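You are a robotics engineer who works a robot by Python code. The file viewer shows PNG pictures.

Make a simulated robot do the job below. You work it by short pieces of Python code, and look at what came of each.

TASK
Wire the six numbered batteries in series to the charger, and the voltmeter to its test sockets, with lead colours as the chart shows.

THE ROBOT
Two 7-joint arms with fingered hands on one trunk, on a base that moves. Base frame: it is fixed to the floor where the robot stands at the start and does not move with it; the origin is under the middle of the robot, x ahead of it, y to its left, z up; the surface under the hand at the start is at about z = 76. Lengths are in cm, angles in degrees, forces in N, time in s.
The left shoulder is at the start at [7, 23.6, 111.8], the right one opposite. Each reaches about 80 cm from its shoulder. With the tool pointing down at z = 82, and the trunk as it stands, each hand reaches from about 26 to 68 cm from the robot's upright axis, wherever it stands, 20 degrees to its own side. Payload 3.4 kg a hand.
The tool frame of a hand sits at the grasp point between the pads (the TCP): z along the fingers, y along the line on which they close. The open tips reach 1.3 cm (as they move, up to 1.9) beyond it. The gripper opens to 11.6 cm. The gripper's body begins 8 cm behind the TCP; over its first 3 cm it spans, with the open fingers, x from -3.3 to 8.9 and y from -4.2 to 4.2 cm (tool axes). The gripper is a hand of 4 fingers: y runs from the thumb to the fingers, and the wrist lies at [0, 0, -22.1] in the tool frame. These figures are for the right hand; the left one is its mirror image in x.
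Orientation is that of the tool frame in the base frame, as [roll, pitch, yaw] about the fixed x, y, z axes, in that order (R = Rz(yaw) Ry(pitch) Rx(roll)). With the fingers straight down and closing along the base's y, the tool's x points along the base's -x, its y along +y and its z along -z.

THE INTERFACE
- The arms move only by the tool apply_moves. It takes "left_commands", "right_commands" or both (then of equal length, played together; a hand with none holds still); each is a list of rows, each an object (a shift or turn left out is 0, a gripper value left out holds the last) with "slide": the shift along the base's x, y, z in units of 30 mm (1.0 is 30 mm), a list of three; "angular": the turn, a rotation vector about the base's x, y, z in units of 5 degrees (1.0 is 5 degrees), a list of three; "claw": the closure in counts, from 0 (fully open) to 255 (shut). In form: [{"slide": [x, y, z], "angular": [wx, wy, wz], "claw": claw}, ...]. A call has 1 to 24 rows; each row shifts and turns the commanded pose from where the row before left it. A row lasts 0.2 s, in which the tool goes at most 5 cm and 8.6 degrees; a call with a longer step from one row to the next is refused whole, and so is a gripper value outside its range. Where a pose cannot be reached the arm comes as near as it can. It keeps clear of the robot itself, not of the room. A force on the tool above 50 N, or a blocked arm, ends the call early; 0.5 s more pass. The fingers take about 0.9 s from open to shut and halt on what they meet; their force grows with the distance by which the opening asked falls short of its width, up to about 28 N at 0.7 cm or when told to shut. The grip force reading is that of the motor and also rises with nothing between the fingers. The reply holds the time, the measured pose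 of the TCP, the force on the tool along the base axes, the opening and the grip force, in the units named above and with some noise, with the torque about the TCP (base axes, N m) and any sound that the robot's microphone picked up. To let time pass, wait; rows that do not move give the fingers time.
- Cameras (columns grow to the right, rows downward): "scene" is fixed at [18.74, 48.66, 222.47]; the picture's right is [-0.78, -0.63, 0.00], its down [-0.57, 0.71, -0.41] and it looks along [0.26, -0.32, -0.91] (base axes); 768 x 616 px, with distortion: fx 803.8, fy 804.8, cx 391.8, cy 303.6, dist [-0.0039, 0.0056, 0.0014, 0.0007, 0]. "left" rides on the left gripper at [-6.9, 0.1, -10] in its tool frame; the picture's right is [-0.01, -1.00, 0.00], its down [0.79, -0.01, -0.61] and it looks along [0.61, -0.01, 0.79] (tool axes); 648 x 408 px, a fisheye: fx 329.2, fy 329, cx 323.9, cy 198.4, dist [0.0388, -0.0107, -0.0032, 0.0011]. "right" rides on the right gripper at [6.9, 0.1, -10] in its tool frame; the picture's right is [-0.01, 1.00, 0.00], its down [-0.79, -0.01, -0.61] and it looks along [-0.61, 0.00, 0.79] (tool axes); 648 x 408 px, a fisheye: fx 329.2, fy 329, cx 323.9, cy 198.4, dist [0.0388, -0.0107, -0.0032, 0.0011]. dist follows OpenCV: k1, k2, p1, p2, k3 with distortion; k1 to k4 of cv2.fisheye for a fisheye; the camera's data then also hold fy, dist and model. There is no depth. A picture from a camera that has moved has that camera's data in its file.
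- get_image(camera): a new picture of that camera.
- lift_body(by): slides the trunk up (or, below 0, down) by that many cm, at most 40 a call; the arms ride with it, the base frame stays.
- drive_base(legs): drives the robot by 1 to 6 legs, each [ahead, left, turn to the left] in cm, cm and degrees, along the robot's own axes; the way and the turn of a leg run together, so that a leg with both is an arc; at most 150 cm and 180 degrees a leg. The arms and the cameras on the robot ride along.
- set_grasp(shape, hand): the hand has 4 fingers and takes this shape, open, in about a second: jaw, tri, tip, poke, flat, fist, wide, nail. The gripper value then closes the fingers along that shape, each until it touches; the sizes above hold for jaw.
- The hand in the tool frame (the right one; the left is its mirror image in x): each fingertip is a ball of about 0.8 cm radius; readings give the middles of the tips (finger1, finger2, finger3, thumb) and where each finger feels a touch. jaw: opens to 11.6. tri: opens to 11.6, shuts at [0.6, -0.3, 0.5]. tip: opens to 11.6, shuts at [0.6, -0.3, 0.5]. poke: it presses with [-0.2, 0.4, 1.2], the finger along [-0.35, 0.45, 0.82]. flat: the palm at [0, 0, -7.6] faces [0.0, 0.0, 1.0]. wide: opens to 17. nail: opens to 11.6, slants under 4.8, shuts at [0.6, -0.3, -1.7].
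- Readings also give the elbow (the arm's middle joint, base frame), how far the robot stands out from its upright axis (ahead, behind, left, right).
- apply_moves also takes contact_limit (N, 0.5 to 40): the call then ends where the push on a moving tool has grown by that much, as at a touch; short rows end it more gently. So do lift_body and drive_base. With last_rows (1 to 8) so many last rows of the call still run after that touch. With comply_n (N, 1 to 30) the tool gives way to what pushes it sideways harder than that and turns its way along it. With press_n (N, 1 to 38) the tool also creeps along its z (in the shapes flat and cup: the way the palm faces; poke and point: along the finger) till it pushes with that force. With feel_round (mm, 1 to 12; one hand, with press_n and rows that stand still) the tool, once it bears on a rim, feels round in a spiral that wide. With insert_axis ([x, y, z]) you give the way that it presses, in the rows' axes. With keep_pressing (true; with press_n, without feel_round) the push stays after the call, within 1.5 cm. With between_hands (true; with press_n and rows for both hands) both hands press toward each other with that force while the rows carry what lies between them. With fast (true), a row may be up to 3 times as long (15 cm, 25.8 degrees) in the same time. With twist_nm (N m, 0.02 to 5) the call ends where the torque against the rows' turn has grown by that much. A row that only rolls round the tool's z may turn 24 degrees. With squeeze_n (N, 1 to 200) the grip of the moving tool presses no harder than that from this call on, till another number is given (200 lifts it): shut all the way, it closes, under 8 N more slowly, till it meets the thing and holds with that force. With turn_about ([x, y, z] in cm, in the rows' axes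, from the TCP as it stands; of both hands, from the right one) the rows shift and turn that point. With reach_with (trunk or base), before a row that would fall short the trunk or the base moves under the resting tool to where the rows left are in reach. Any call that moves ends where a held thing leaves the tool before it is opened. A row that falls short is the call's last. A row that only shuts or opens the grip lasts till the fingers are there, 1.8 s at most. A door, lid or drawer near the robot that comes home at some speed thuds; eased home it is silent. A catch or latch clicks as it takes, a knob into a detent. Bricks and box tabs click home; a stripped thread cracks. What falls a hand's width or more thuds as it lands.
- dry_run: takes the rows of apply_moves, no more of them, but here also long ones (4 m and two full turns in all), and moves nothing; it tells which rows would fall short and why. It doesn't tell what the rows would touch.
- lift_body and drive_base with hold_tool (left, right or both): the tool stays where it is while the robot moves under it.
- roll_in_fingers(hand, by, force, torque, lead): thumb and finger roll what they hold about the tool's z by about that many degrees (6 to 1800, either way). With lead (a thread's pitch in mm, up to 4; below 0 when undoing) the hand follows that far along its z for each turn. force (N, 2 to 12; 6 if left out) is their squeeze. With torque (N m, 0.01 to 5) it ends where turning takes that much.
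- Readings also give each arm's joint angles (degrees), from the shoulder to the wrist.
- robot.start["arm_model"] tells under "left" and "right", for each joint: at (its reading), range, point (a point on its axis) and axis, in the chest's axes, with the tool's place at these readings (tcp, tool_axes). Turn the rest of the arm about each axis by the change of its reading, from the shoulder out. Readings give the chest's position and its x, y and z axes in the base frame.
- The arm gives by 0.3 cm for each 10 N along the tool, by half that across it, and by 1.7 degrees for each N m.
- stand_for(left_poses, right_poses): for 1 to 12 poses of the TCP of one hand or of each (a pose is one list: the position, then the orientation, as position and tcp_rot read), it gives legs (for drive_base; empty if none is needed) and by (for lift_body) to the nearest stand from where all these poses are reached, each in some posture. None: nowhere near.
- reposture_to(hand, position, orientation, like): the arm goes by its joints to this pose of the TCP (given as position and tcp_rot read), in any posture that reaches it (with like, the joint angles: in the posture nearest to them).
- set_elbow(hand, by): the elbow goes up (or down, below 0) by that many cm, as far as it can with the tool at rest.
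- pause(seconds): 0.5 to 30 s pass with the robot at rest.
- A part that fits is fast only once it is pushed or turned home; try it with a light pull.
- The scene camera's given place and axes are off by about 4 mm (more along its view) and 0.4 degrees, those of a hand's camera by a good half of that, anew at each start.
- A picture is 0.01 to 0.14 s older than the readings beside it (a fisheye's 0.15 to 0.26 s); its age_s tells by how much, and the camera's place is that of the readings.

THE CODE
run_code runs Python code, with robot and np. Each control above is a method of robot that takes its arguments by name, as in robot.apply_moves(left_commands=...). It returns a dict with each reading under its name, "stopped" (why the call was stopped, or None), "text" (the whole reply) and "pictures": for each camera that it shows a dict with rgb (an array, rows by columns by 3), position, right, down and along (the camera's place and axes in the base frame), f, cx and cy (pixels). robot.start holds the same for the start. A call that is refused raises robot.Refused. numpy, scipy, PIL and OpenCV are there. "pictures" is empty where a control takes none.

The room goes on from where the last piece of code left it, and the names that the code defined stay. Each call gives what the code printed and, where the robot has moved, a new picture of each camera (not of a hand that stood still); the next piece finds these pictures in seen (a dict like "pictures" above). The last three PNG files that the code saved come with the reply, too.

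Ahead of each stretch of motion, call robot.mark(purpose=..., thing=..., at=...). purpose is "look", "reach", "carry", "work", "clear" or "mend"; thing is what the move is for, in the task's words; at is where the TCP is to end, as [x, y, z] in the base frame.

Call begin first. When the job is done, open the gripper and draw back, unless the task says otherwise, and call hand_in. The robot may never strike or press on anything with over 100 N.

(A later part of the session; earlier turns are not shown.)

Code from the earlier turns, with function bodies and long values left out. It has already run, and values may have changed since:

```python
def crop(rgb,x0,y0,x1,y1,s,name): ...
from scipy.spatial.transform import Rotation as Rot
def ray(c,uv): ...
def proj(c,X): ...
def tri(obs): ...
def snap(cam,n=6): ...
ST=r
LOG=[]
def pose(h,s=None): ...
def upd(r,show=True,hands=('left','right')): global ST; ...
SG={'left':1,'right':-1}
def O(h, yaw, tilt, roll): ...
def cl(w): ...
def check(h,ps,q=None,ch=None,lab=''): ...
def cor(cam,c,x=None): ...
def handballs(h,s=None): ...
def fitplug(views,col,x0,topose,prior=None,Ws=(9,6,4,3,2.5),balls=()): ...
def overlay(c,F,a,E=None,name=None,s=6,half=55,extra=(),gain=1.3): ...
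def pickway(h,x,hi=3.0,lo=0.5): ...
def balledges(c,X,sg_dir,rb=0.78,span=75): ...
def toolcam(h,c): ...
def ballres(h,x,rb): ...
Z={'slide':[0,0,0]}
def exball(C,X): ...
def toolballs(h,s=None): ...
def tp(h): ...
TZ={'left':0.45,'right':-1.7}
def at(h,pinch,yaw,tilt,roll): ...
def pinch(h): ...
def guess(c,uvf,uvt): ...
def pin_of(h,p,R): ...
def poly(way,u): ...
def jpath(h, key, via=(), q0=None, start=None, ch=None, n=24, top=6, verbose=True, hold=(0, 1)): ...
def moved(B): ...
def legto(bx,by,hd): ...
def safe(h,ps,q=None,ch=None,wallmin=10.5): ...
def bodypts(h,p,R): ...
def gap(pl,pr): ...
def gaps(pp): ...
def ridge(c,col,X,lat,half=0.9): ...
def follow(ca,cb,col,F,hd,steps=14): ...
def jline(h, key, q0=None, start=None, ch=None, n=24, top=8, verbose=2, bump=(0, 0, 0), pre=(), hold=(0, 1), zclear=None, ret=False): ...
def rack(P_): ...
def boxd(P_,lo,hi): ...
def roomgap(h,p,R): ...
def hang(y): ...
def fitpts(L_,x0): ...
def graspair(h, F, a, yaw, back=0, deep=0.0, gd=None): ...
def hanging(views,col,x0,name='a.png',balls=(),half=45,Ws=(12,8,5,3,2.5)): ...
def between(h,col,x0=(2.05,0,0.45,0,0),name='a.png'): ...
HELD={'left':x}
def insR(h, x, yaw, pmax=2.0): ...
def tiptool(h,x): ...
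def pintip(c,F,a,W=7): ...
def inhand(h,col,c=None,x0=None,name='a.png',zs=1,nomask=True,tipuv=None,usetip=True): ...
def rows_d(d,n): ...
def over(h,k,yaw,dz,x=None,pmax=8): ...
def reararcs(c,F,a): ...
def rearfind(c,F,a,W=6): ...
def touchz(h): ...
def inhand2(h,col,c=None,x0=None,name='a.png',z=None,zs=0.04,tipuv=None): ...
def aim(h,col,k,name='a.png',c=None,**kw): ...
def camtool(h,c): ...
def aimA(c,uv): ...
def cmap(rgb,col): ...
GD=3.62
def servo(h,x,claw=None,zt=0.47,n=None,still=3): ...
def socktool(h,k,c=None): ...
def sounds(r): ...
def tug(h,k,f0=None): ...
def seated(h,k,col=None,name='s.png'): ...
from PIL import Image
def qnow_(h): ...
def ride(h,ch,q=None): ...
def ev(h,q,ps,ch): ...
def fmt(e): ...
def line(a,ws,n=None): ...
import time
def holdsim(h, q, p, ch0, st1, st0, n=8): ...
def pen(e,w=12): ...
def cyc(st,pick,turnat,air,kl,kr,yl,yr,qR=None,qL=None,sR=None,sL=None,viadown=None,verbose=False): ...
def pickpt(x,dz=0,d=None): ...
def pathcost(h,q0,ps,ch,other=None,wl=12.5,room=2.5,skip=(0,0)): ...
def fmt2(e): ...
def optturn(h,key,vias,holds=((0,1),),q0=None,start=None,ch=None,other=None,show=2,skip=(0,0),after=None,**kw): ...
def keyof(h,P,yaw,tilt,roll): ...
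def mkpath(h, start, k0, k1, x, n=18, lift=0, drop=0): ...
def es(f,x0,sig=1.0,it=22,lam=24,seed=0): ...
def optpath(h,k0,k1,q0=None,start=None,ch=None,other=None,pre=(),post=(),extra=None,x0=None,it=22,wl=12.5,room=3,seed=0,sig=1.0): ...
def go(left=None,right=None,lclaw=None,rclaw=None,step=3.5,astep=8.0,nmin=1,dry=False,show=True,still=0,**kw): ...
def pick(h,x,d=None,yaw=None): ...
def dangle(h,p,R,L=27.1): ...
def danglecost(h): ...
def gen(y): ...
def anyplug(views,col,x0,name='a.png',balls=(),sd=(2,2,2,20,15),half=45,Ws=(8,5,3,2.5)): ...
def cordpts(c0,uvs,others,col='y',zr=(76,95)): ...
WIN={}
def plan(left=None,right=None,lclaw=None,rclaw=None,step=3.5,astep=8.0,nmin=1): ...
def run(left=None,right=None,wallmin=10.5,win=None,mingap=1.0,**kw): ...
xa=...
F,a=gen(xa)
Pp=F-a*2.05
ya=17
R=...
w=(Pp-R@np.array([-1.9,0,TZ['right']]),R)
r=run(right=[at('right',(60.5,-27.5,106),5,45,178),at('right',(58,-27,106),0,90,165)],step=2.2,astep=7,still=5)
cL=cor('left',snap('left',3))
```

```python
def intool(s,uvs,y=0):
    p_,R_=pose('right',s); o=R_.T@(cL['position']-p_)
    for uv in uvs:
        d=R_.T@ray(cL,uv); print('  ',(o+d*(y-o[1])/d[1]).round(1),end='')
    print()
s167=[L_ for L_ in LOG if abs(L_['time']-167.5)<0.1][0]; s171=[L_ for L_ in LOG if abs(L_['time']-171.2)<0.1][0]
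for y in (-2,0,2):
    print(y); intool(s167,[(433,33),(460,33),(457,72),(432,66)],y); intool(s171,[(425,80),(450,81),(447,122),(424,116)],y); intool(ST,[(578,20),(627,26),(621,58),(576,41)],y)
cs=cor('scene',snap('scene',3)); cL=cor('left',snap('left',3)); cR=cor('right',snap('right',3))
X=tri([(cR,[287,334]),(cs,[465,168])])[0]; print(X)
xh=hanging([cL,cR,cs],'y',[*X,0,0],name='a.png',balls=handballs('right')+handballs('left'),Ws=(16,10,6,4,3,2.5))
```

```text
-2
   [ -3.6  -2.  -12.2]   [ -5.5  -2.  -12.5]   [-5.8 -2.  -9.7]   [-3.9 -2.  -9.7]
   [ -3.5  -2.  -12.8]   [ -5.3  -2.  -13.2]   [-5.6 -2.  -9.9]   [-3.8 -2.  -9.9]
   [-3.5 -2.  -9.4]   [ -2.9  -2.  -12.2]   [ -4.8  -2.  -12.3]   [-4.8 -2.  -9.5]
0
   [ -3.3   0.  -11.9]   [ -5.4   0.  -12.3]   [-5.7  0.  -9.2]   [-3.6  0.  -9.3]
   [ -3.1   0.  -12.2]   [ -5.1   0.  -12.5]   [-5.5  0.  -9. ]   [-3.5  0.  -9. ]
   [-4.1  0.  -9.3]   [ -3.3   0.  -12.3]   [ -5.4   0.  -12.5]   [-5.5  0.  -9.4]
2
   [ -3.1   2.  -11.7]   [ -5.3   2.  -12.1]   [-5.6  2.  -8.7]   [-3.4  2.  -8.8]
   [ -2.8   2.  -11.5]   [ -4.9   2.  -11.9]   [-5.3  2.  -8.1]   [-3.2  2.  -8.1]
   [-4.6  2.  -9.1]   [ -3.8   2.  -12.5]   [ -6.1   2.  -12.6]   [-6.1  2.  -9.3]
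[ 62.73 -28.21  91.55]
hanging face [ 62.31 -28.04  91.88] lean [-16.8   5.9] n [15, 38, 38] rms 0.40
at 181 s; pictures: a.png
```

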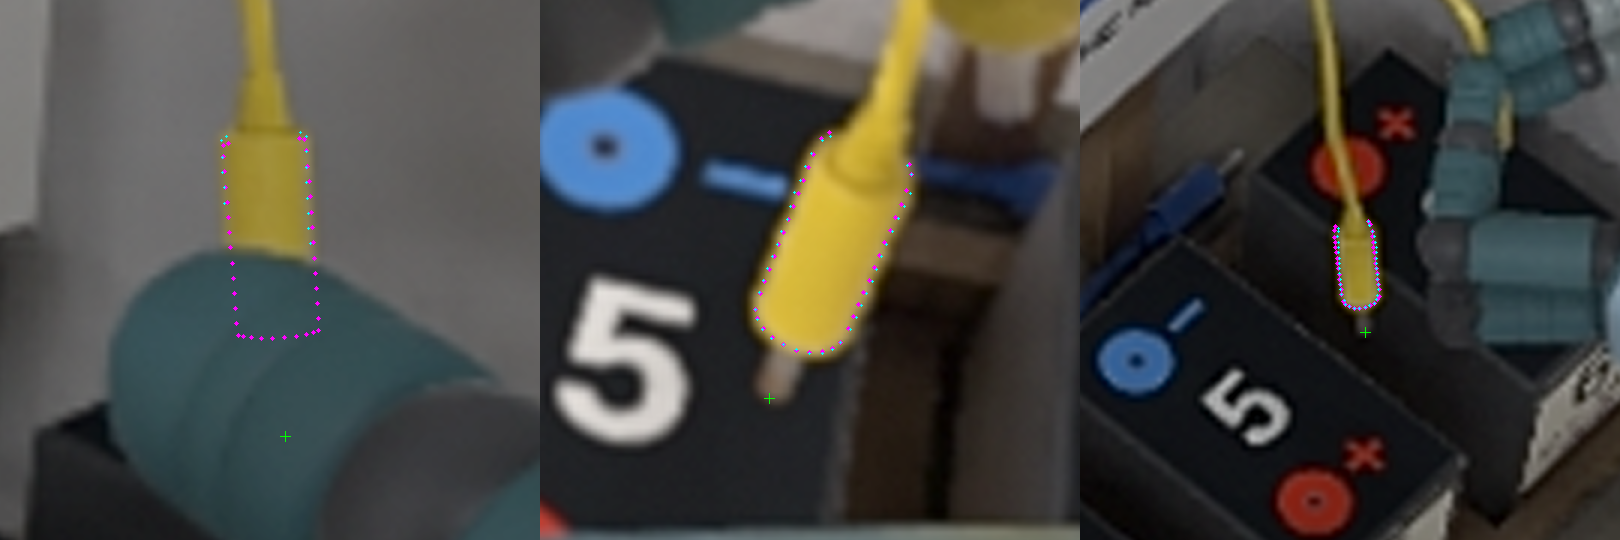

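```python
F,a=hang(xh)
for y_ in (-50,-56,-62):
    w=[graspair('left',F,a,y_,back=3),graspair('left',F,a,y_)]
    out,pp,n=plan(w,None); print(y_,gaps(pp).round(1)); check('left',pp['left'])
yl=-58
w=[graspair('left',F,a,yl,back=2.8)]
r=run(w,None,lclaw=cl(2.6),step=3,still=3)
cL=cor('left',snap('left',4)); cR=cor('right',snap('right',4))
xh=hanging([cL,cR],'y',xh,name='a.png',balls=handballs('right')+handballs('left'))
```

```text
-50 [ 7.7  5.4  3.8  1.7  0.9 -1.3 -1.1]
 left q [  87   -4 -103   74   10  -58 -164] elb [ 59.  17. 110.] elb zmin 110 wall(elb,wrist) 62.3 33.2 wrist zmin 97 margin 8 err 0.0 dq 10
-56 [ 7.7  5.4  3.9  1.8  0.6 -0.4 -0.4]
 left q [  89    0 -106   77    8  -50 -160] elb [ 60.  19. 111.] elb zmin 110 wall(elb,wrist) 63.8 34.8 wrist zmin 97 margin 12 err 0.0 dq 10
-62 [7.7 5.5 4.  1.9 0.4 0.7 0.4]
 left q [  90    3 -108   78    3  -43 -155] elb [ 61.  20. 111.] elb zmin 110 wall(elb,wrist) 65.0 36.1 wrist zmin 97 margin 17 err 0.0 dq 11
 left q [  90    5 -106   87    6  -53 -158] elb [ 62.  21. 112.] elb zmin 110 wall(elb,wrist) 65.9 37.5 wrist zmin 97 margin 14 err 0.0 dq 8
 rows 6 hand gap -0.1
Traceback (most recent call last):
  File "code114", line 7, in <module>
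    r=run(w,None,lclaw=cl(2.6),step=3,still=3)
  File "code109", line 18, in run
    if not ok or g.min()<mingap or 'every row is in reach' not in d['text']: raise RuntimeError('path refused by my checks: '+d['text'])
                                                                             ^^^^^^^^^^^^^^^^^^^^^^^^^^^^^^^^^^^^^^^^^^^^^^^^^^^^^^^^^^^
RuntimeError: path refused by my checks: every row is in reach
left fingertips at the last pose, as now bent (base frame): [[65.1, -25.2, 99.1], [64.0, -24.9, 95.5], [60.1, -27.4, 96.4], [61.2, -27.7, 100.1]]
at 181 s; pictures: scene
```

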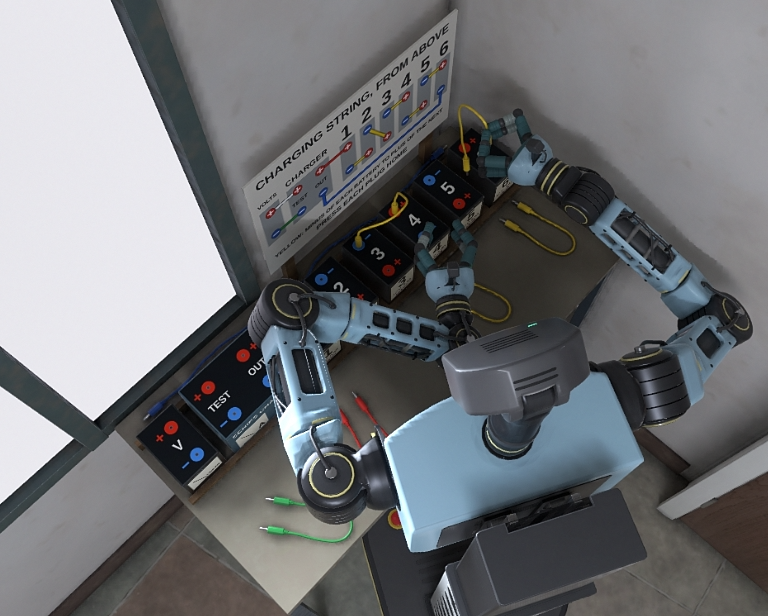

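```python
wr=[at('right',(56.5,-25,108.5),8,55,180)]
Fg=np.array([63.5,-24.5,92.8]); wl=[graspair('left',Fg,np.array([-0.1,0,-1.])/1.005,-46,back=5.5)]
r=run(wl,wr,lclaw=cl(2.8),step=2.5,astep=6,still=6)
cL=cor('left',snap('left',4)); cR=cor('right',snap('right',4)); cs=cor('scene',snap('scene',3))
print(proj(cL,Fg),proj(cR,Fg))
```

```text
left q [  88    2 -109   97   -2  -83 -157] elb [ 61.  20. 110.] elb zmin 110 wall(elb,wrist) 64.8 39.7 wrist zmin 97 margin 15 err 0.0 dq 3
 right q [ 58  49 -31 109  76 -72  92] elb [ 16. -29. 104.] elb zmin 98 wall(elb,wrist) 12.8 16.6 wrist zmin 108 margin 25 err 0.0 dq 7
 rows 7 hand gap 3.9
t 183.3 stopped: None
  left p [59.96, -20.33, 98.61] rot [-131.8, 84.6, -178.1] F [0.6, 0.4, -0.8] T [-0.01, -0.04, 0.05] w 2.82 gf 0.1
     q [88.4, 2.2, -109.4, 97.4, -3.1, -83.0, -157.1] elb [61.16, 19.66, 109.96] tips [[-1.86, 2.19, 0.5], [1.88, 2.22, 0.46], [1.87, -2.19, 0.48], [-1.9, -2.19, 0.5]]
  right p [58.77, -24.62, 109.15] rot [-179.7, -55.2, 8.0] F [0.2, -0.7, -0.6] T [0.01, 0.01, 0.01] w 0.02 gf 5.5
     q [57.7, 49.2, -30.5, 108.9, 76.2, -72.2, 92.0] elb [15.88, -28.82, 104.08] tips [[1.89, 0.79, -1.69], [-1.93, 1.12, -1.8], [-1.88, -1.08, -1.82], [1.88, -0.61, -1.67]]
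    left_mean force: [0.04, -0.12, 0.04]
    right_mean force: [-0.09, -0.12, -0.25]
    right_touch: [-, [-1.83, 0.6, -1.6], [-1.87, -0.52, -1.64], -]
    left joints allow a turn about the tool's z of: [50.0, -240.0]
    right joints allow a turn about the tool's z of: [80.0, -260.0]
    stands out: [60.7, 26.3, 29.7, 51.3]
    chest position: [20.3, 20.55, 112.01]
[322.33 203.14] [328.79 198.64]
at 183 s; pictures: scene, right, left
```

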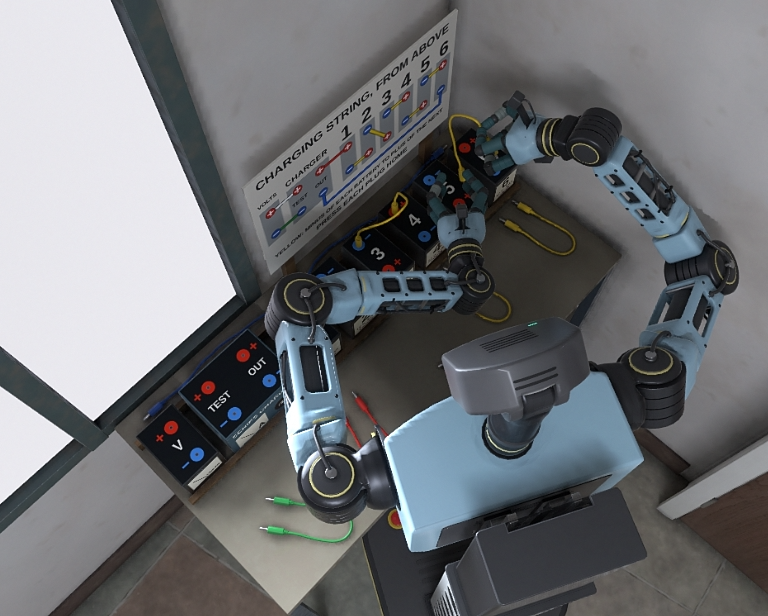

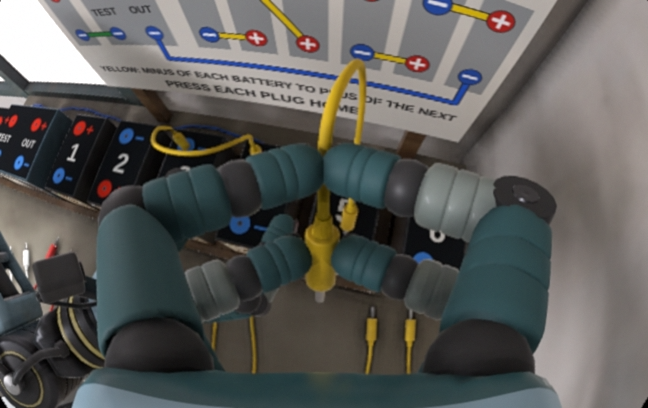

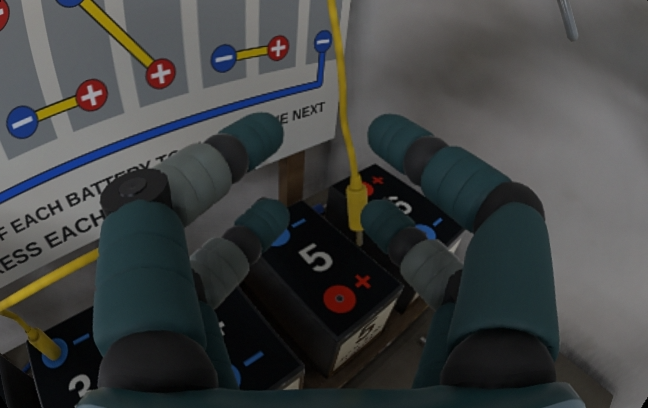

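```python
cL=cor('left',snap('left',4)); cR=cor('right',snap('right',4))
X=tri([(cR,[348,226]),(cL,[357,229])])[0]; print(X)
xh=hanging([cL,cR],'y',[*X,-8,0],name='b.png',balls=handballs('right')+handballs('left'))
F,a=hang(xh); yl=-46
w=[graspair('left',F,a,yl,back=2.5),graspair('left',F,a,yl)]
r=run(w,None,lclaw=lambda u:cl(2.8 if u<0.7 else 2.2),step=2.0,still=3)
xb=between('left','y',(GD,0,0.47,0,0))
```

```text
[ 61.91 -26.55  90.31]
hanging face [ 61.86 -26.41  90.83] lean [-16.4   2.1] n [25, 34] rms 0.44
 left q [  85   -3 -104   78    6  -66 -158] elb [ 59.  18. 109.] elb zmin 109 wall(elb,wrist) 62.7 34.4 wrist zmin 100 margin 14 err 0.0 dq 5
 rows 4 hand gap 2.6
t 184.8 stopped: None
  left p [63.2, -26.21, 96.26] rot [-140.2, 73.1, 172.9] F [-1.0, 0.2, 0.2] T [-0.02, 0.01, -0.03] w 2.07 gf 0.2
     q [85.2, -3.3, -104.3, 78.0, 5.7, -65.9, -158.4] elb [59.15, 17.57, 109.21] tips [[-1.89, 1.94, 0.49], [1.97, 1.82, 0.5], [1.99, -1.88, 0.45], [-1.9, -1.96, 0.47]]
    left_mean force: [-0.05, -0.89, -0.18]
    right_mean force: [0.33, 0.12, 0.11]
    right_touch: [-, [-1.84, 0.58, -1.61], [-1.93, -0.45, -1.6], -]
    left joints allow a turn about the tool's z of: [40.0, -190.0]
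    stands out: [64.7, 26.3, 29.0, 51.3]
    chest position: [20.3, 20.54, 112.01]
left between fingers: d 3.30 y 0.09 z -0.25 yaw 0.6 pitch 2.7 n 38 rms 0.17
at 185 s; pictures: scene, left, b.png, a.png
```

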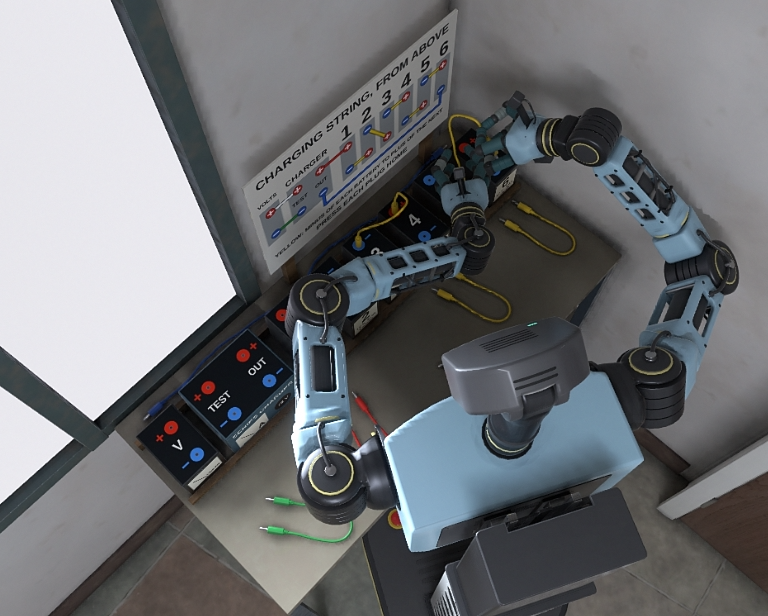

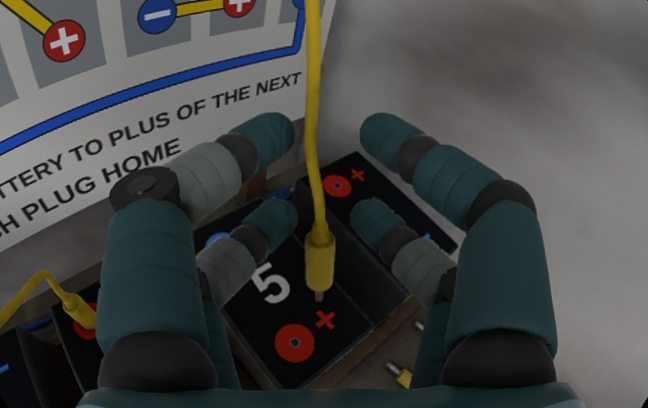

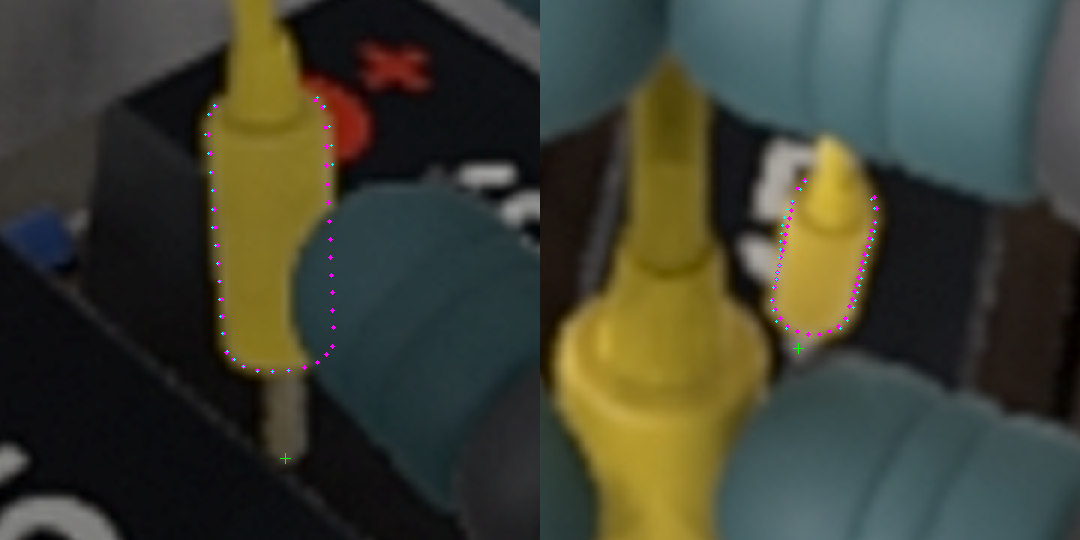

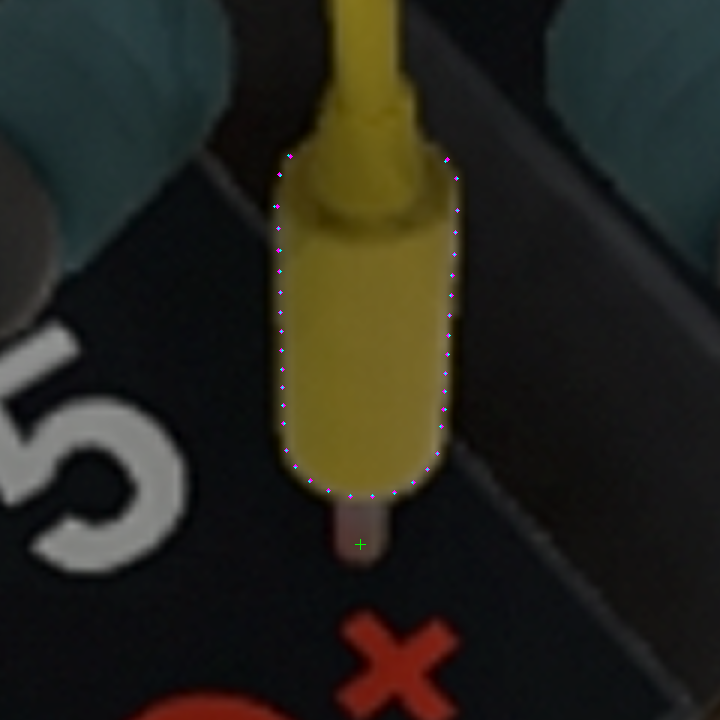

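```python
def quick(h,col,x0,n=1):
    c=snap(h,n); tc=cor(h,toolcam(h,c)); x0=np.array(x0,float)
    x,E,s=fitplug([tc],col,x0,tp(h),prior=lambda y:(y-x0)/[2,2,2,20,20],balls=[(b,rb-0.1) for b,rb in toolballs(h)],Ws=(10,6,4,3,2.5)); return x,proj(tc,tp(h)(x)[0])
for i in range(6):
    x_,uv=quick('left','y',xb); print(x_.round(2),uv.round(1)); time.sleep(0.25)
cL=cor('left',snap('left',4)); cR=cor('right',snap('right',4)); cs=cor('scene',snap('scene',4))
p_,R_=pose('left'); Fh,ah=tp('left')(x_); Fw=p_+R_@Fh
xh=hanging([cL,cR,cs],'y',[*Fw,-16,2],name='b.png',balls=handballs('right')+handballs('left'),Ws=(8,5,3,2.5))
F,a=hang(xh); print('in tool',R_.T@(F-a*GD-p_))
```

```text
[ 3.28  0.09 -0.28  0.58  3.  ] [318.9 279.5]
[ 3.3   0.09 -0.26  0.58  2.97] [319.  279.5]
[ 3.3   0.09 -0.25  0.68  2.81] [318.9 279.5]
[ 3.29  0.09 -0.28  0.58  3.13] [319.  279.4]
[ 3.27  0.08 -0.3   0.67  3.39] [318.9 279.4]
[ 3.29  0.09 -0.25  0.65  2.68] [318.9 279.5]
hanging face [ 61.71 -25.95  90.69] lean [-18.5   4.8] n [38, 19, 27] rms 0.85
in tool [2.15 0.14 0.27]
at 185 s; pictures: b.png
```

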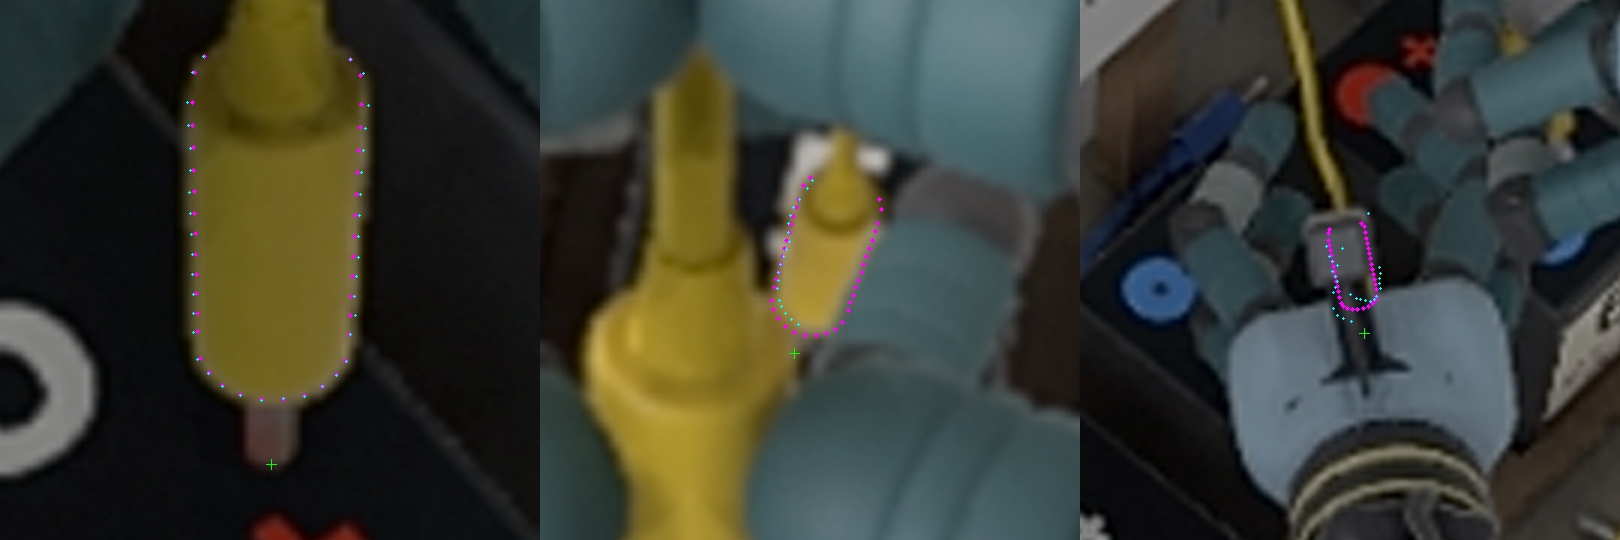

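```python
xm=np.array([3.29*0.7+3.87*0.3,0.1,-0.27*0.7+0.27*0.3,0.6,3])
r=servo('left',xm,still=2)
x_,uv=quick('left','y',[GD,0,0.4,0,3],3); print(x_.round(2))
if abs(x_[2]-0.33)<0.25 and abs(x_[0]-3.5)<0.3:
    r=upd(robot.apply_moves(left_commands=[{'claw':255}]+[Z]*3,squeeze_n=15),True,('left',))
    x_=between('left','y',(GD,0,0.47,0,0),name='b.png')
```

```text
servo [-0.27  0.49  0.26]
[3.4  0.12 0.22 0.62 3.91]
t 187.1 stopped: None
  left p [62.88, -25.62, 96.41] rot [-140.3, 73.2, 172.8] F [0.2, 0.2, 0.0] T [-0.03, -0.04, 0.01] w 0.02 gf 15.4
     q [85.6, -2.5, -104.2, 80.1, 5.8, -67.1, -158.4] elb [59.26, 17.83, 109.15] tips [[-1.9, 0.99, 0.61], [1.88, 1.07, 0.46], [1.91, -0.65, 0.48], [-1.94, -0.62, 0.61]]
    left_mean force: [0.16, -0.12, 0.04]
    left_touch: [-, [1.97, 0.42, 0.61], [1.93, -0.01, 0.59], -]
    right_mean force: [0.11, 0.2, -0.15]
    right_touch: [-, [-1.81, 0.53, -1.58], [-1.95, -0.45, -1.64], -]
    left joints allow a turn about the tool's z of: [40.0, -190.0]
    stands out: [64.0, 26.3, 29.0, 51.3]
    chest position: [20.31, 20.53, 112.01]
left between fingers: d 3.10 y 0.21 z 0.21 yaw 6.0 pitch -1.5 n 28 rms 0.13
at 187 s; pictures: scene, left, b.png
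```

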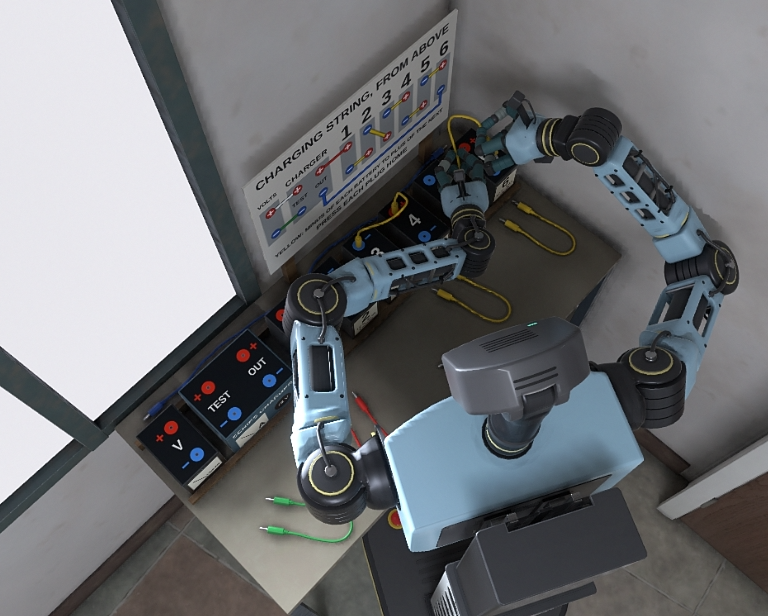

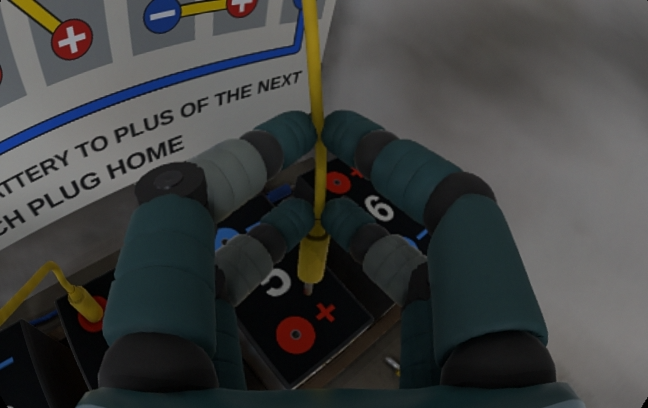

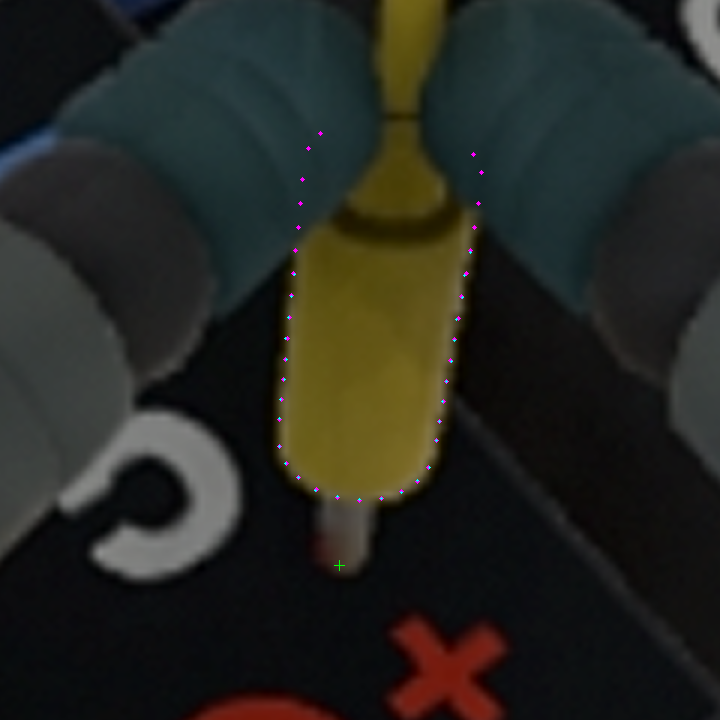

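```python
HELD['left'],tc=inhand2('left','y',x0=[3.6,0.2,0.6,6,0]); overlay(tc,*tp('left')(HELD['left']),None,'a.png',half=60)
HELD['right'],tc=inhand2('right','y',x0=[1.9,0.03,-1.6,-3,2]); overlay(tc,*tp('right')(HELD['right']),None,'b.png',half=60)
def upper(h,p,R): return p+R@np.array([-1.9*SG[h],0,TZ[h]])
def slack(pp):
    n=len(next(iter(pp.values()))); L_=pp.get('left',[pose('left')]*n); R_=pp.get('right',[pose('right')]*n)
    return np.array([np.linalg.norm(upper('left',*a)-upper('right',*b)) for a,b in zip(L_,R_)])
wl=[over('left','5-',-42,3.0),over('left','5-',-42,0.6)]
wr=[at('right',(61,-33,101),-5,80,180),over('right','6+',-9,5.0),over('right','6+',-9,2.0)]
WIN.update({'left':(0.25,1)}); out,pp,n=plan(wl,wr,step=2.5,astep=6); WIN.clear()
print(gaps(pp).round(1)); print(slack(pp).round(1)); print([round(roomgap('right',*x),1) for x in pp['right']]); check('left',pp['left']); check('right',pp['right']); print(wl[-1][0],wr[-1][0],wr[-1][1].round(2))
```

```text
left in hand: d 3.49 y 0.15 z 0.58 yaw 6.7 pitch -2.7 tip [6.95 0.75 0.33] (outline only [ 6.6   0.75 -0.12] ) n 29 rms 0.34 rear shift 6.0 q 0.32 pin off [ 0.75 -0.5 ] q 2.1
right in hand: d 1.62 y 0.06 z -1.62 yaw -2.1 pitch 6.0 tip [-5.1  -0.06 -1.29] (outline only [-5.11 -0.06 -1.3 ] ) n 19 rms 2.12 rear shift 6.0 q 0.17 pin off [0.   2.75] q 2.0
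[ 3.4  2.2  1.6  2.5  1.3  0.1 -0.6 -0.2  1.1  1.7  1.1  1.1]
[14.5 13.  11.7 11.1 11.  11.3 10.8 10.5 10.5 10.8 11.1 11.1]
[10.6, 9.7, 8.9, 7.6, 6.2, 4.8, 4.2, 3.8, 3.3, 2.9, 2.6, 2.6]
 left q [  78   -7 -114   64  -15  -70 -144] elb [ 57.  17. 105.] elb zmin 105 wall(elb,wrist) 61.8 34.6 wrist zmin 92 margin 13 err 0.0 dq 3
 right q [ 42  36 -44  75  70  -7  69] elb [ 18. -24.  96.] elb zmin 95 wall(elb,wrist) 12.9 11.6 wrist zmin 94 margin 34 err 0.0 dq 8
[ 68.49 -24.71  92.58] [ 69.86 -36.12  91.96] [[ 0.11 -0.15  0.98]
 [ 0.02 -0.99 -0.16]
 [ 0.99  0.04 -0.1 ]]
at 187 s; pictures: a.png, b.png
```

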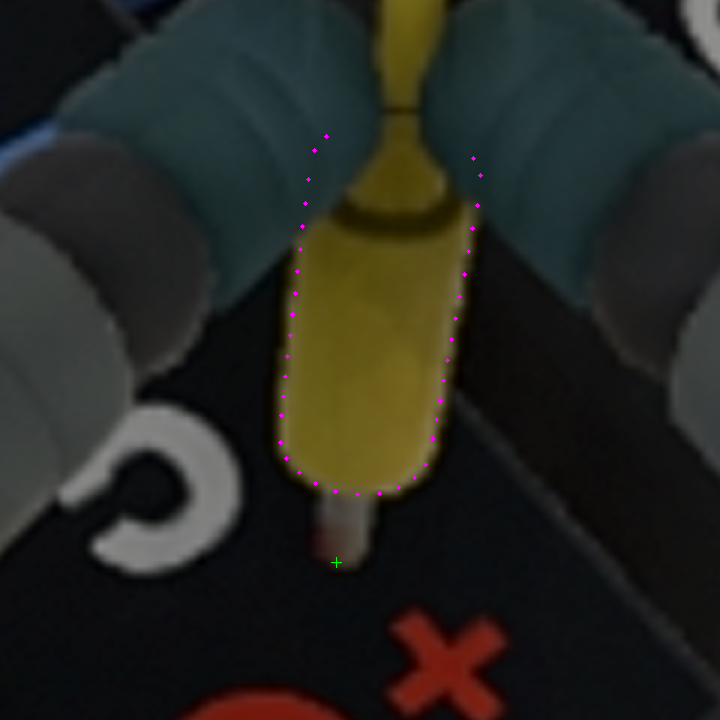

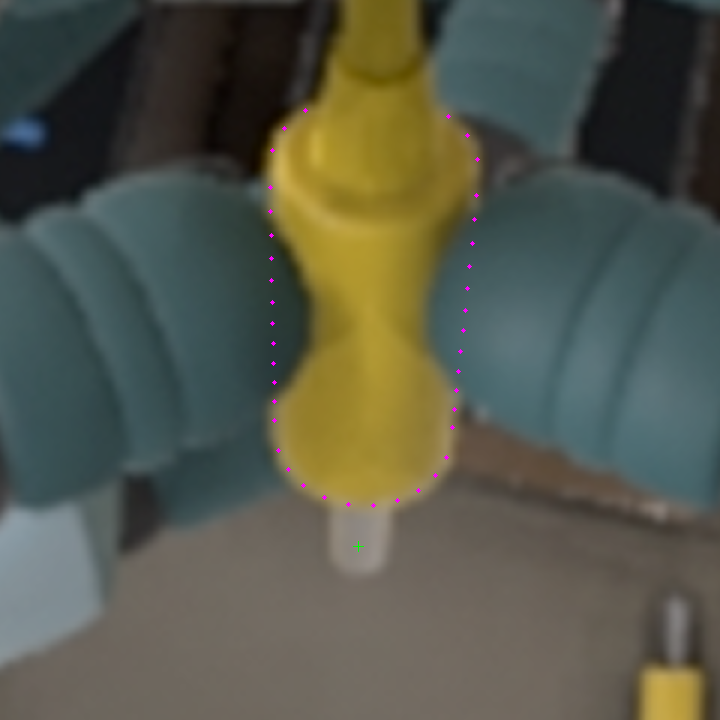

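```python
HELD['right'][4]=1.0
wl=[over('left','5-',-42,3.0),over('left','5-',-42,0.6)]
wr=[at('right',(59.5,-33,106),-3,75,180),at('right',(64,-36.5,98),-8,90,180),over('right','6+',-8,2.5)]
wr[-1]=(wr[-1][0]+[0,-0.5,0],wr[-1][1])
WIN.update({'left':(0.2,0.9)}); out,pp,n=plan(wl,wr,step=2.5,astep=6); WIN.clear()
print(gaps(pp).round(1)); print(slack(pp).round(1)); print([round(roomgap('right',*x),1) for x in pp['right']])
assert slack(pp).max()<15.5
robot.mark(purpose='carry',thing='yellow lead for 5- to 6+',at=wl[-1][0].round(1).tolist())
r=run(wl,wr,win={'left':(0.2,0.9)},step=2.5,astep=6,still=3,mingap=0.9)
d,a=aim('left','y','5-')
```

```text
[3.4 2.9 3.  4.4 4.6 3.  1.9 1.6 1.9 2.3 2.6 1.6]
[14.5 13.8 13.5 14.1 14.7 13.9 13.4 13.3 13.1 12.4 11.9 11.5]
[10.6, 9.3, 8.0, 6.1, 4.3, 3.6, 2.8, 2.0, 1.6, 1.8, 1.9, 2.0]
 left q [  78   -7 -114   64  -15  -70 -144] elb [ 57.  17. 105.] elb zmin 105 wall(elb,wrist) 61.8 34.6 wrist zmin 92 margin 13 err 0.0 dq 3
 right q [ 36  30 -31  72 106 -11  22] elb [ 19. -22.  93.] elb zmin 93 wall(elb,wrist) 12.8 10.3 wrist zmin 93 margin 35 err 0.0 dq 24
 rows 11 hand gap 1.6
t 190.6 stopped: None
  left p [68.42, -25.01, 92.79] rot [-68.9, 82.8, -111.2] F [-0.7, 0.3, -0.7] T [0.03, 0.01, -0.03] w 0.02 gf 14.4
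     q [77.3, -7.0, -114.4, 63.2, -15.6, -69.2, -144.1] elb [57.35, 16.93, 105.27] tips [[-1.9, 0.99, 0.61], [1.88, 1.07, 0.46], [1.91, -0.65, 0.48], [-1.94, -0.62, 0.61]]
  right p [70.11, -36.41, 92.39] rot [116.7, -87.6, 55.3] F [-0.5, 0.7, -0.3] T [-0.01, -0.04, -0.04] w 0.02 gf 4.6
     q [34.5, 26.7, -27.1, 71.2, 101.7, -13.3, 22.5] elb [19.81, -21.02, 92.95] tips [[1.89, 0.79, -1.69], [-1.89, 0.78, -1.94], [-1.91, -0.82, -2.0], [1.88, -0.61, -1.67]]
    left_mean force: [-0.13, -0.22, 0.02]
    left_touch: [-, [2.02, 0.55, 0.54], [1.82, -0.03, 0.58], -]
    right_mean force: [0.07, -0.22, -0.07]
    right_touch: [-, -, [-1.5, -0.32, -1.31], -]
    left joints allow a turn about the tool's z of: [50.0, -330.0]
    right joints allow a turn about the tool's z of: [190.0, -190.0]
    stands out: [73.1, 26.3, 29.3, 41.9]
    chest position: [20.36, 20.45, 112.21]
left in hand: d 3.46 y 0.19 z 0.56 yaw 5.0 pitch -1.6 tip [6.94 0.63 0.41] (outline only [6.89 0.63 0.36] ) n 28 rms 0.12 rear shift 0.8 q 0.21 pin off [ 0.25 -1.  ] q 1.8
tip [ 68.88 -25.55  85.73] axis [-0.01 -0.03 -1.  ] socket seen (array([ 69.01, -25.24,  85.02]), 1.2, 0.97) map [ 68.95 -25.21  85.02] => socket-tip [ 0.13  0.31 -0.72]
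at 191 s; pictures: scene, right, left, a.png
```

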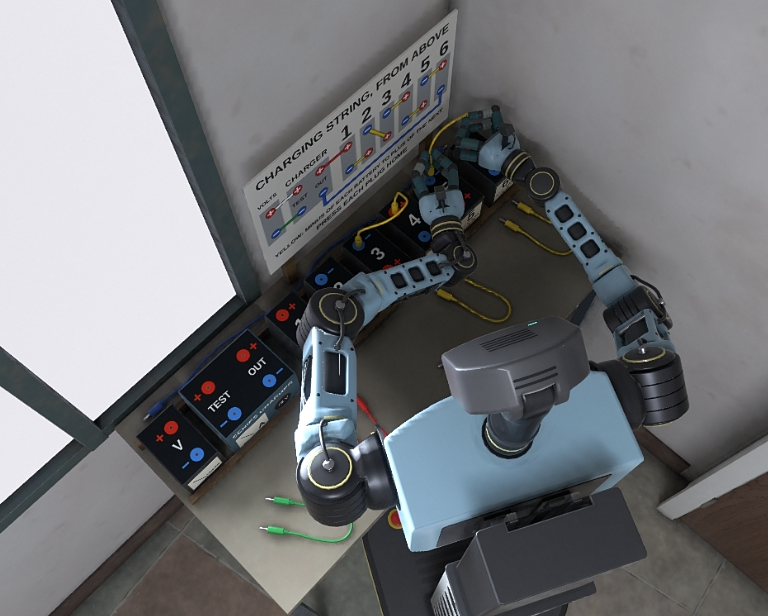

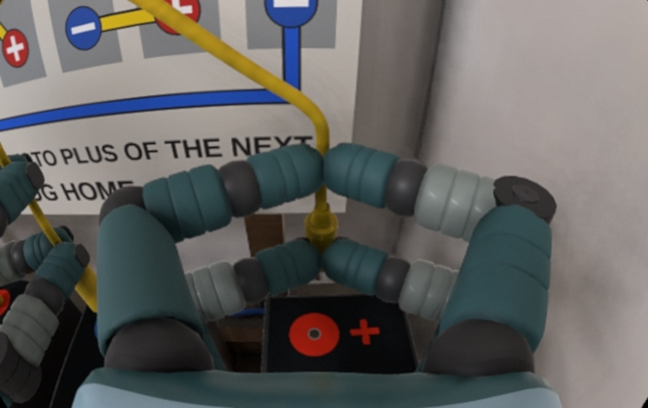

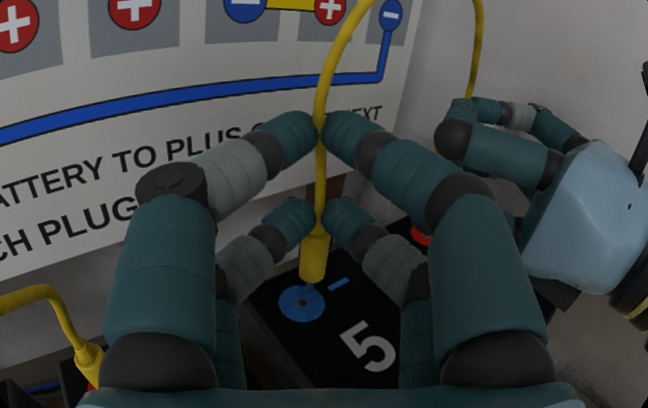

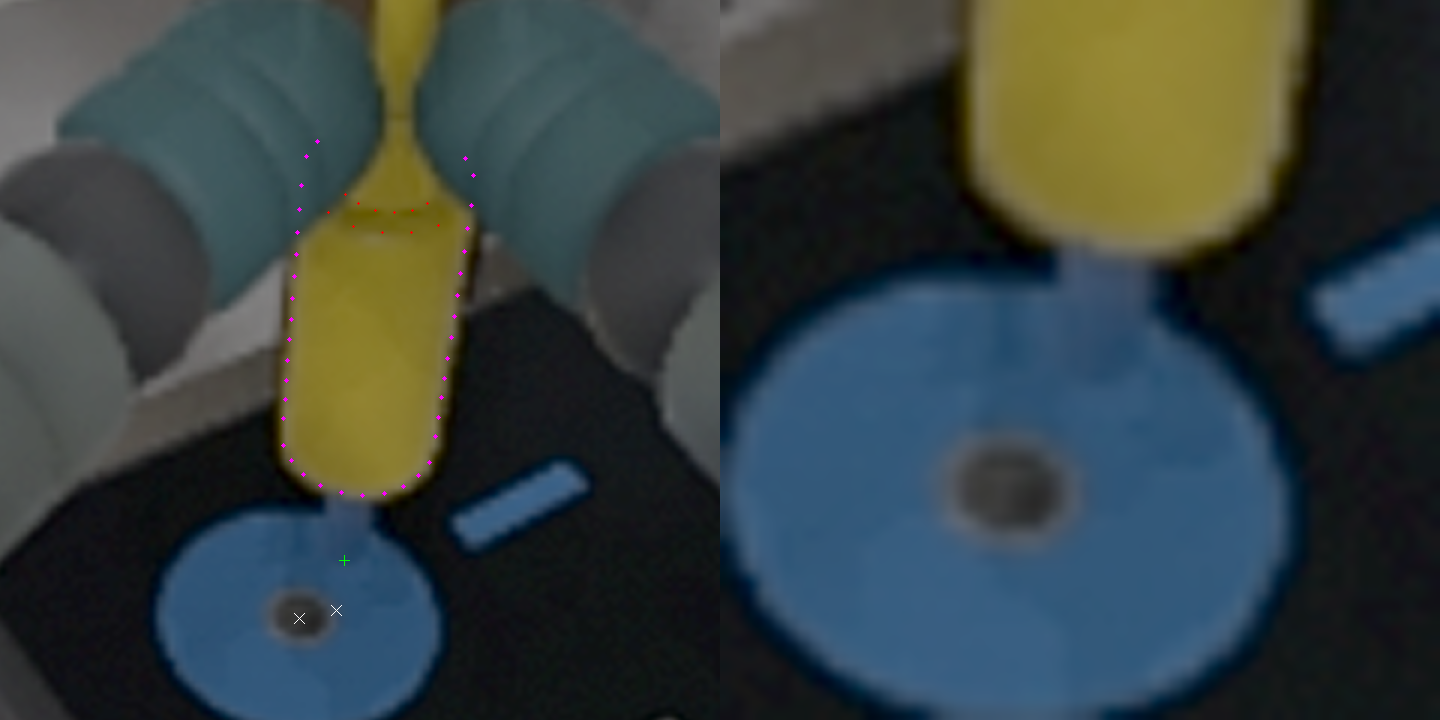

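```python
def shift(h,d,n=2,still=3,**kw): return upd(robot.apply_moves(**{h+'_commands':rows_d(d,n)+[Z]*still},**kw),False)
def pressin(h,k,depth=3.0,lim=22,axis=(0,0,-1.)):
    r=upd(robot.apply_moves(**{h+'_commands':rows_d(np.array(axis)*depth,10)},contact_limit=lim),False)
    print('press: z',r[h+'_position'],'F',r[h+'_ft_force'],'T',r[h+'_wrist_torque'],sounds(r),r['stopped'],r.get(h+'_touch')); return r
robot.mark(purpose='work',thing='yellow plug into 5-',at=(pose('left')[0]+[d[0],d[1],d[2]-1.6]).round(1).tolist())
shift('left',[d[0],d[1],d[2]+0.3])
d,a=aim('left','y','5-')
if np.hypot(*d[:2])<0.1:
    r=pressin('left','5-',2.9)
```

```text
left in hand: d 3.49 y 0.16 z 0.60 yaw 5.4 pitch -1.9 tip [6.97 0.65 0.43] (outline only [6.92 0.65 0.37] ) n 29 rms 0.19 rear shift 0.8 q 0.21 pin off [1.   3.75] q 1.8
tip [ 69.02 -25.08  85.17] axis [-0.01 -0.03 -1.  ] socket seen (array([ 68.99, -25.16,  85.02]), 1.2, 0.86) map [ 68.95 -25.21  85.02] => socket-tip [-0.03 -0.07 -0.15]
press: z [68.45, -24.58, 90.15] F [-1.3, -1.4, 21.6] T [-0.15, -0.13, -0.01] ['heard: snap'] None [None, [2.1, 0.6, 0.57], [1.94, -0.14, 0.62], None]
at 194 s; pictures: scene, left, a.png
```

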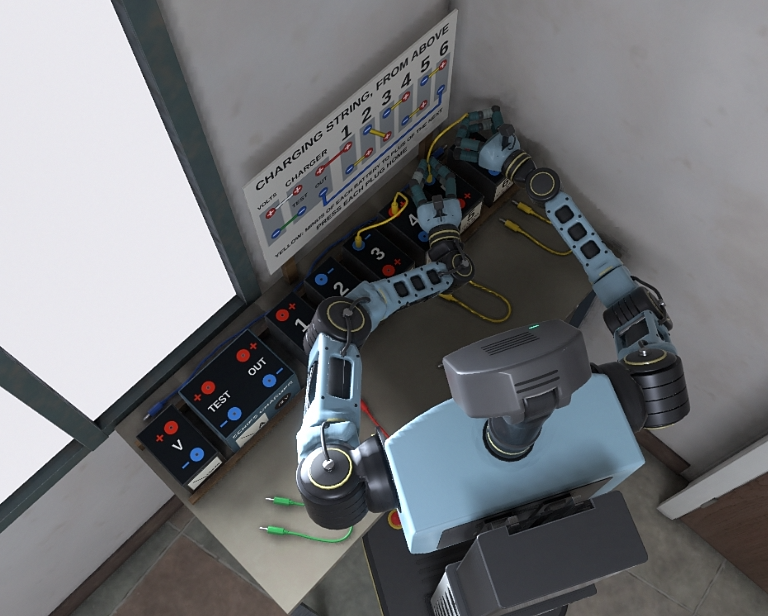

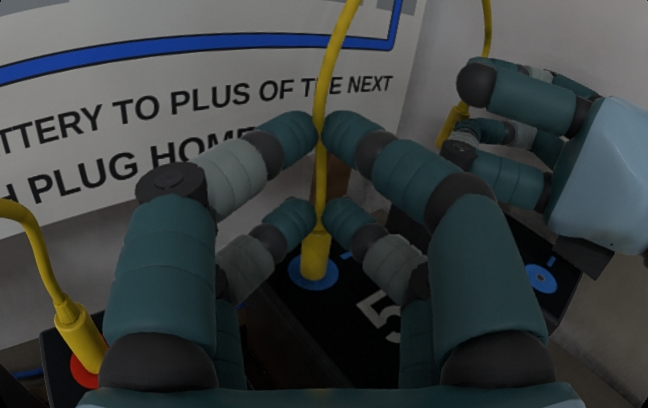

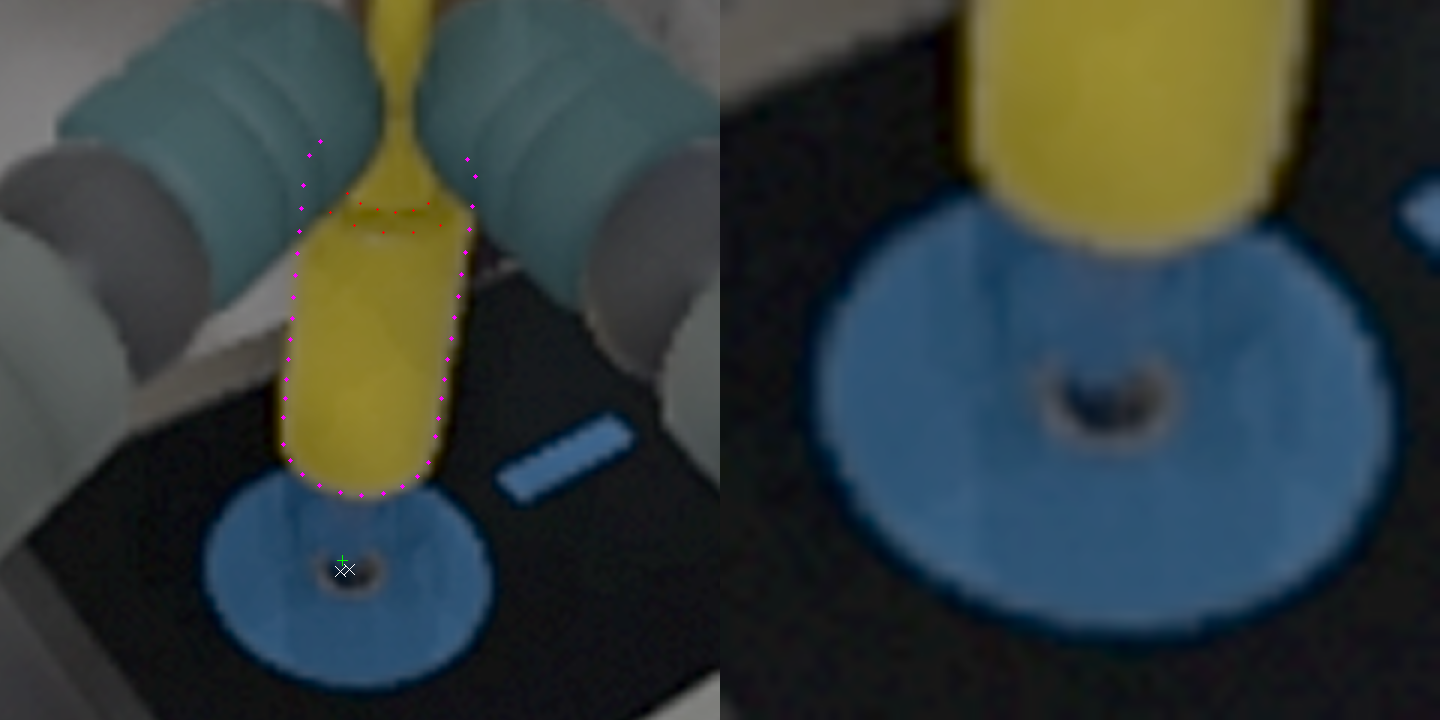

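```python
g=tug('left','5-')
if g<0.2:
    robot.mark(purpose='clear',thing='yellow plug in 5-',at=[61,-19,93])
    p_,R_=pose('left')
    r=upd(robot.apply_moves(left_commands=[{'claw':cl(2.0)},Z]),False)
    r=run([(p_-R_[:,2]*3+[0,0,0.3],R_),at('left',(60.5,-18.5,91.5),-48,90,180)],None,step=2.5,still=2,mingap=0)
    cL=cor('left',snap('left',6)); cR=cor('right',snap('right',6))
    u=proj(cL,pinch('right')); crop((255*(cL['rgb']/255.)**0.6).astype(np.uint8),int(u[0])-60,int(u[1])-70,int(u[0])+60,int(u[1])+50,6,'b.png')
    u=proj(cR,pinch('right')); crop((255*(cR['rgb']/255.)**0.7).astype(np.uint8),int(u[0])-60,int(u[1])-80,int(u[0])+60,int(u[1])+40,6,'c.png')
```

```text
light pull: force [-1.4, -1.6, -1.4] [-1.33, -1.82, 0.0] []
5- gap under the plug 0.01 cm n 30
 left q [  83    4 -117   97  -15  -84 -154] elb [ 61.  21. 107.] elb zmin 104 wall(elb,wrist) 62.8 35.0 wrist zmin 90 margin 18 err 0.0 dq 8
 rows 5 hand gap 1.6
t 198.3 stopped: None
  left p [60.36, -18.15, 93.44] rot [-127.1, 89.8, -174.9] F [-0.6, -0.2, -0.1] T [0.02, 0.05, 0.01] w 2.15 gf 0.1
     q [82.1, 4.0, -116.2, 96.7, -14.9, -84.2, -154.4] elb [61.37, 20.71, 106.81] tips [[-1.94, 1.88, 0.39], [1.95, 1.82, 0.39], [1.89, -1.78, 0.39], [-1.83, -1.77, 0.49]]
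    left_mean force: [-0.52, 1.2, -0.09]
    right_mean force: [0.37, -0.24, -0.29]
    right_touch: [-, [-1.57, 0.33, -1.38], [-1.44, -0.31, -1.36], -]
    left joints allow a turn about the tool's z of: [50.0, -320.0]
    stands out: [73.1, 26.3, 30.1, 41.9]
    chest position: [20.32, 20.57, 112.14]
at 198 s; pictures: scene, left, s.png, b.png, c.png
```

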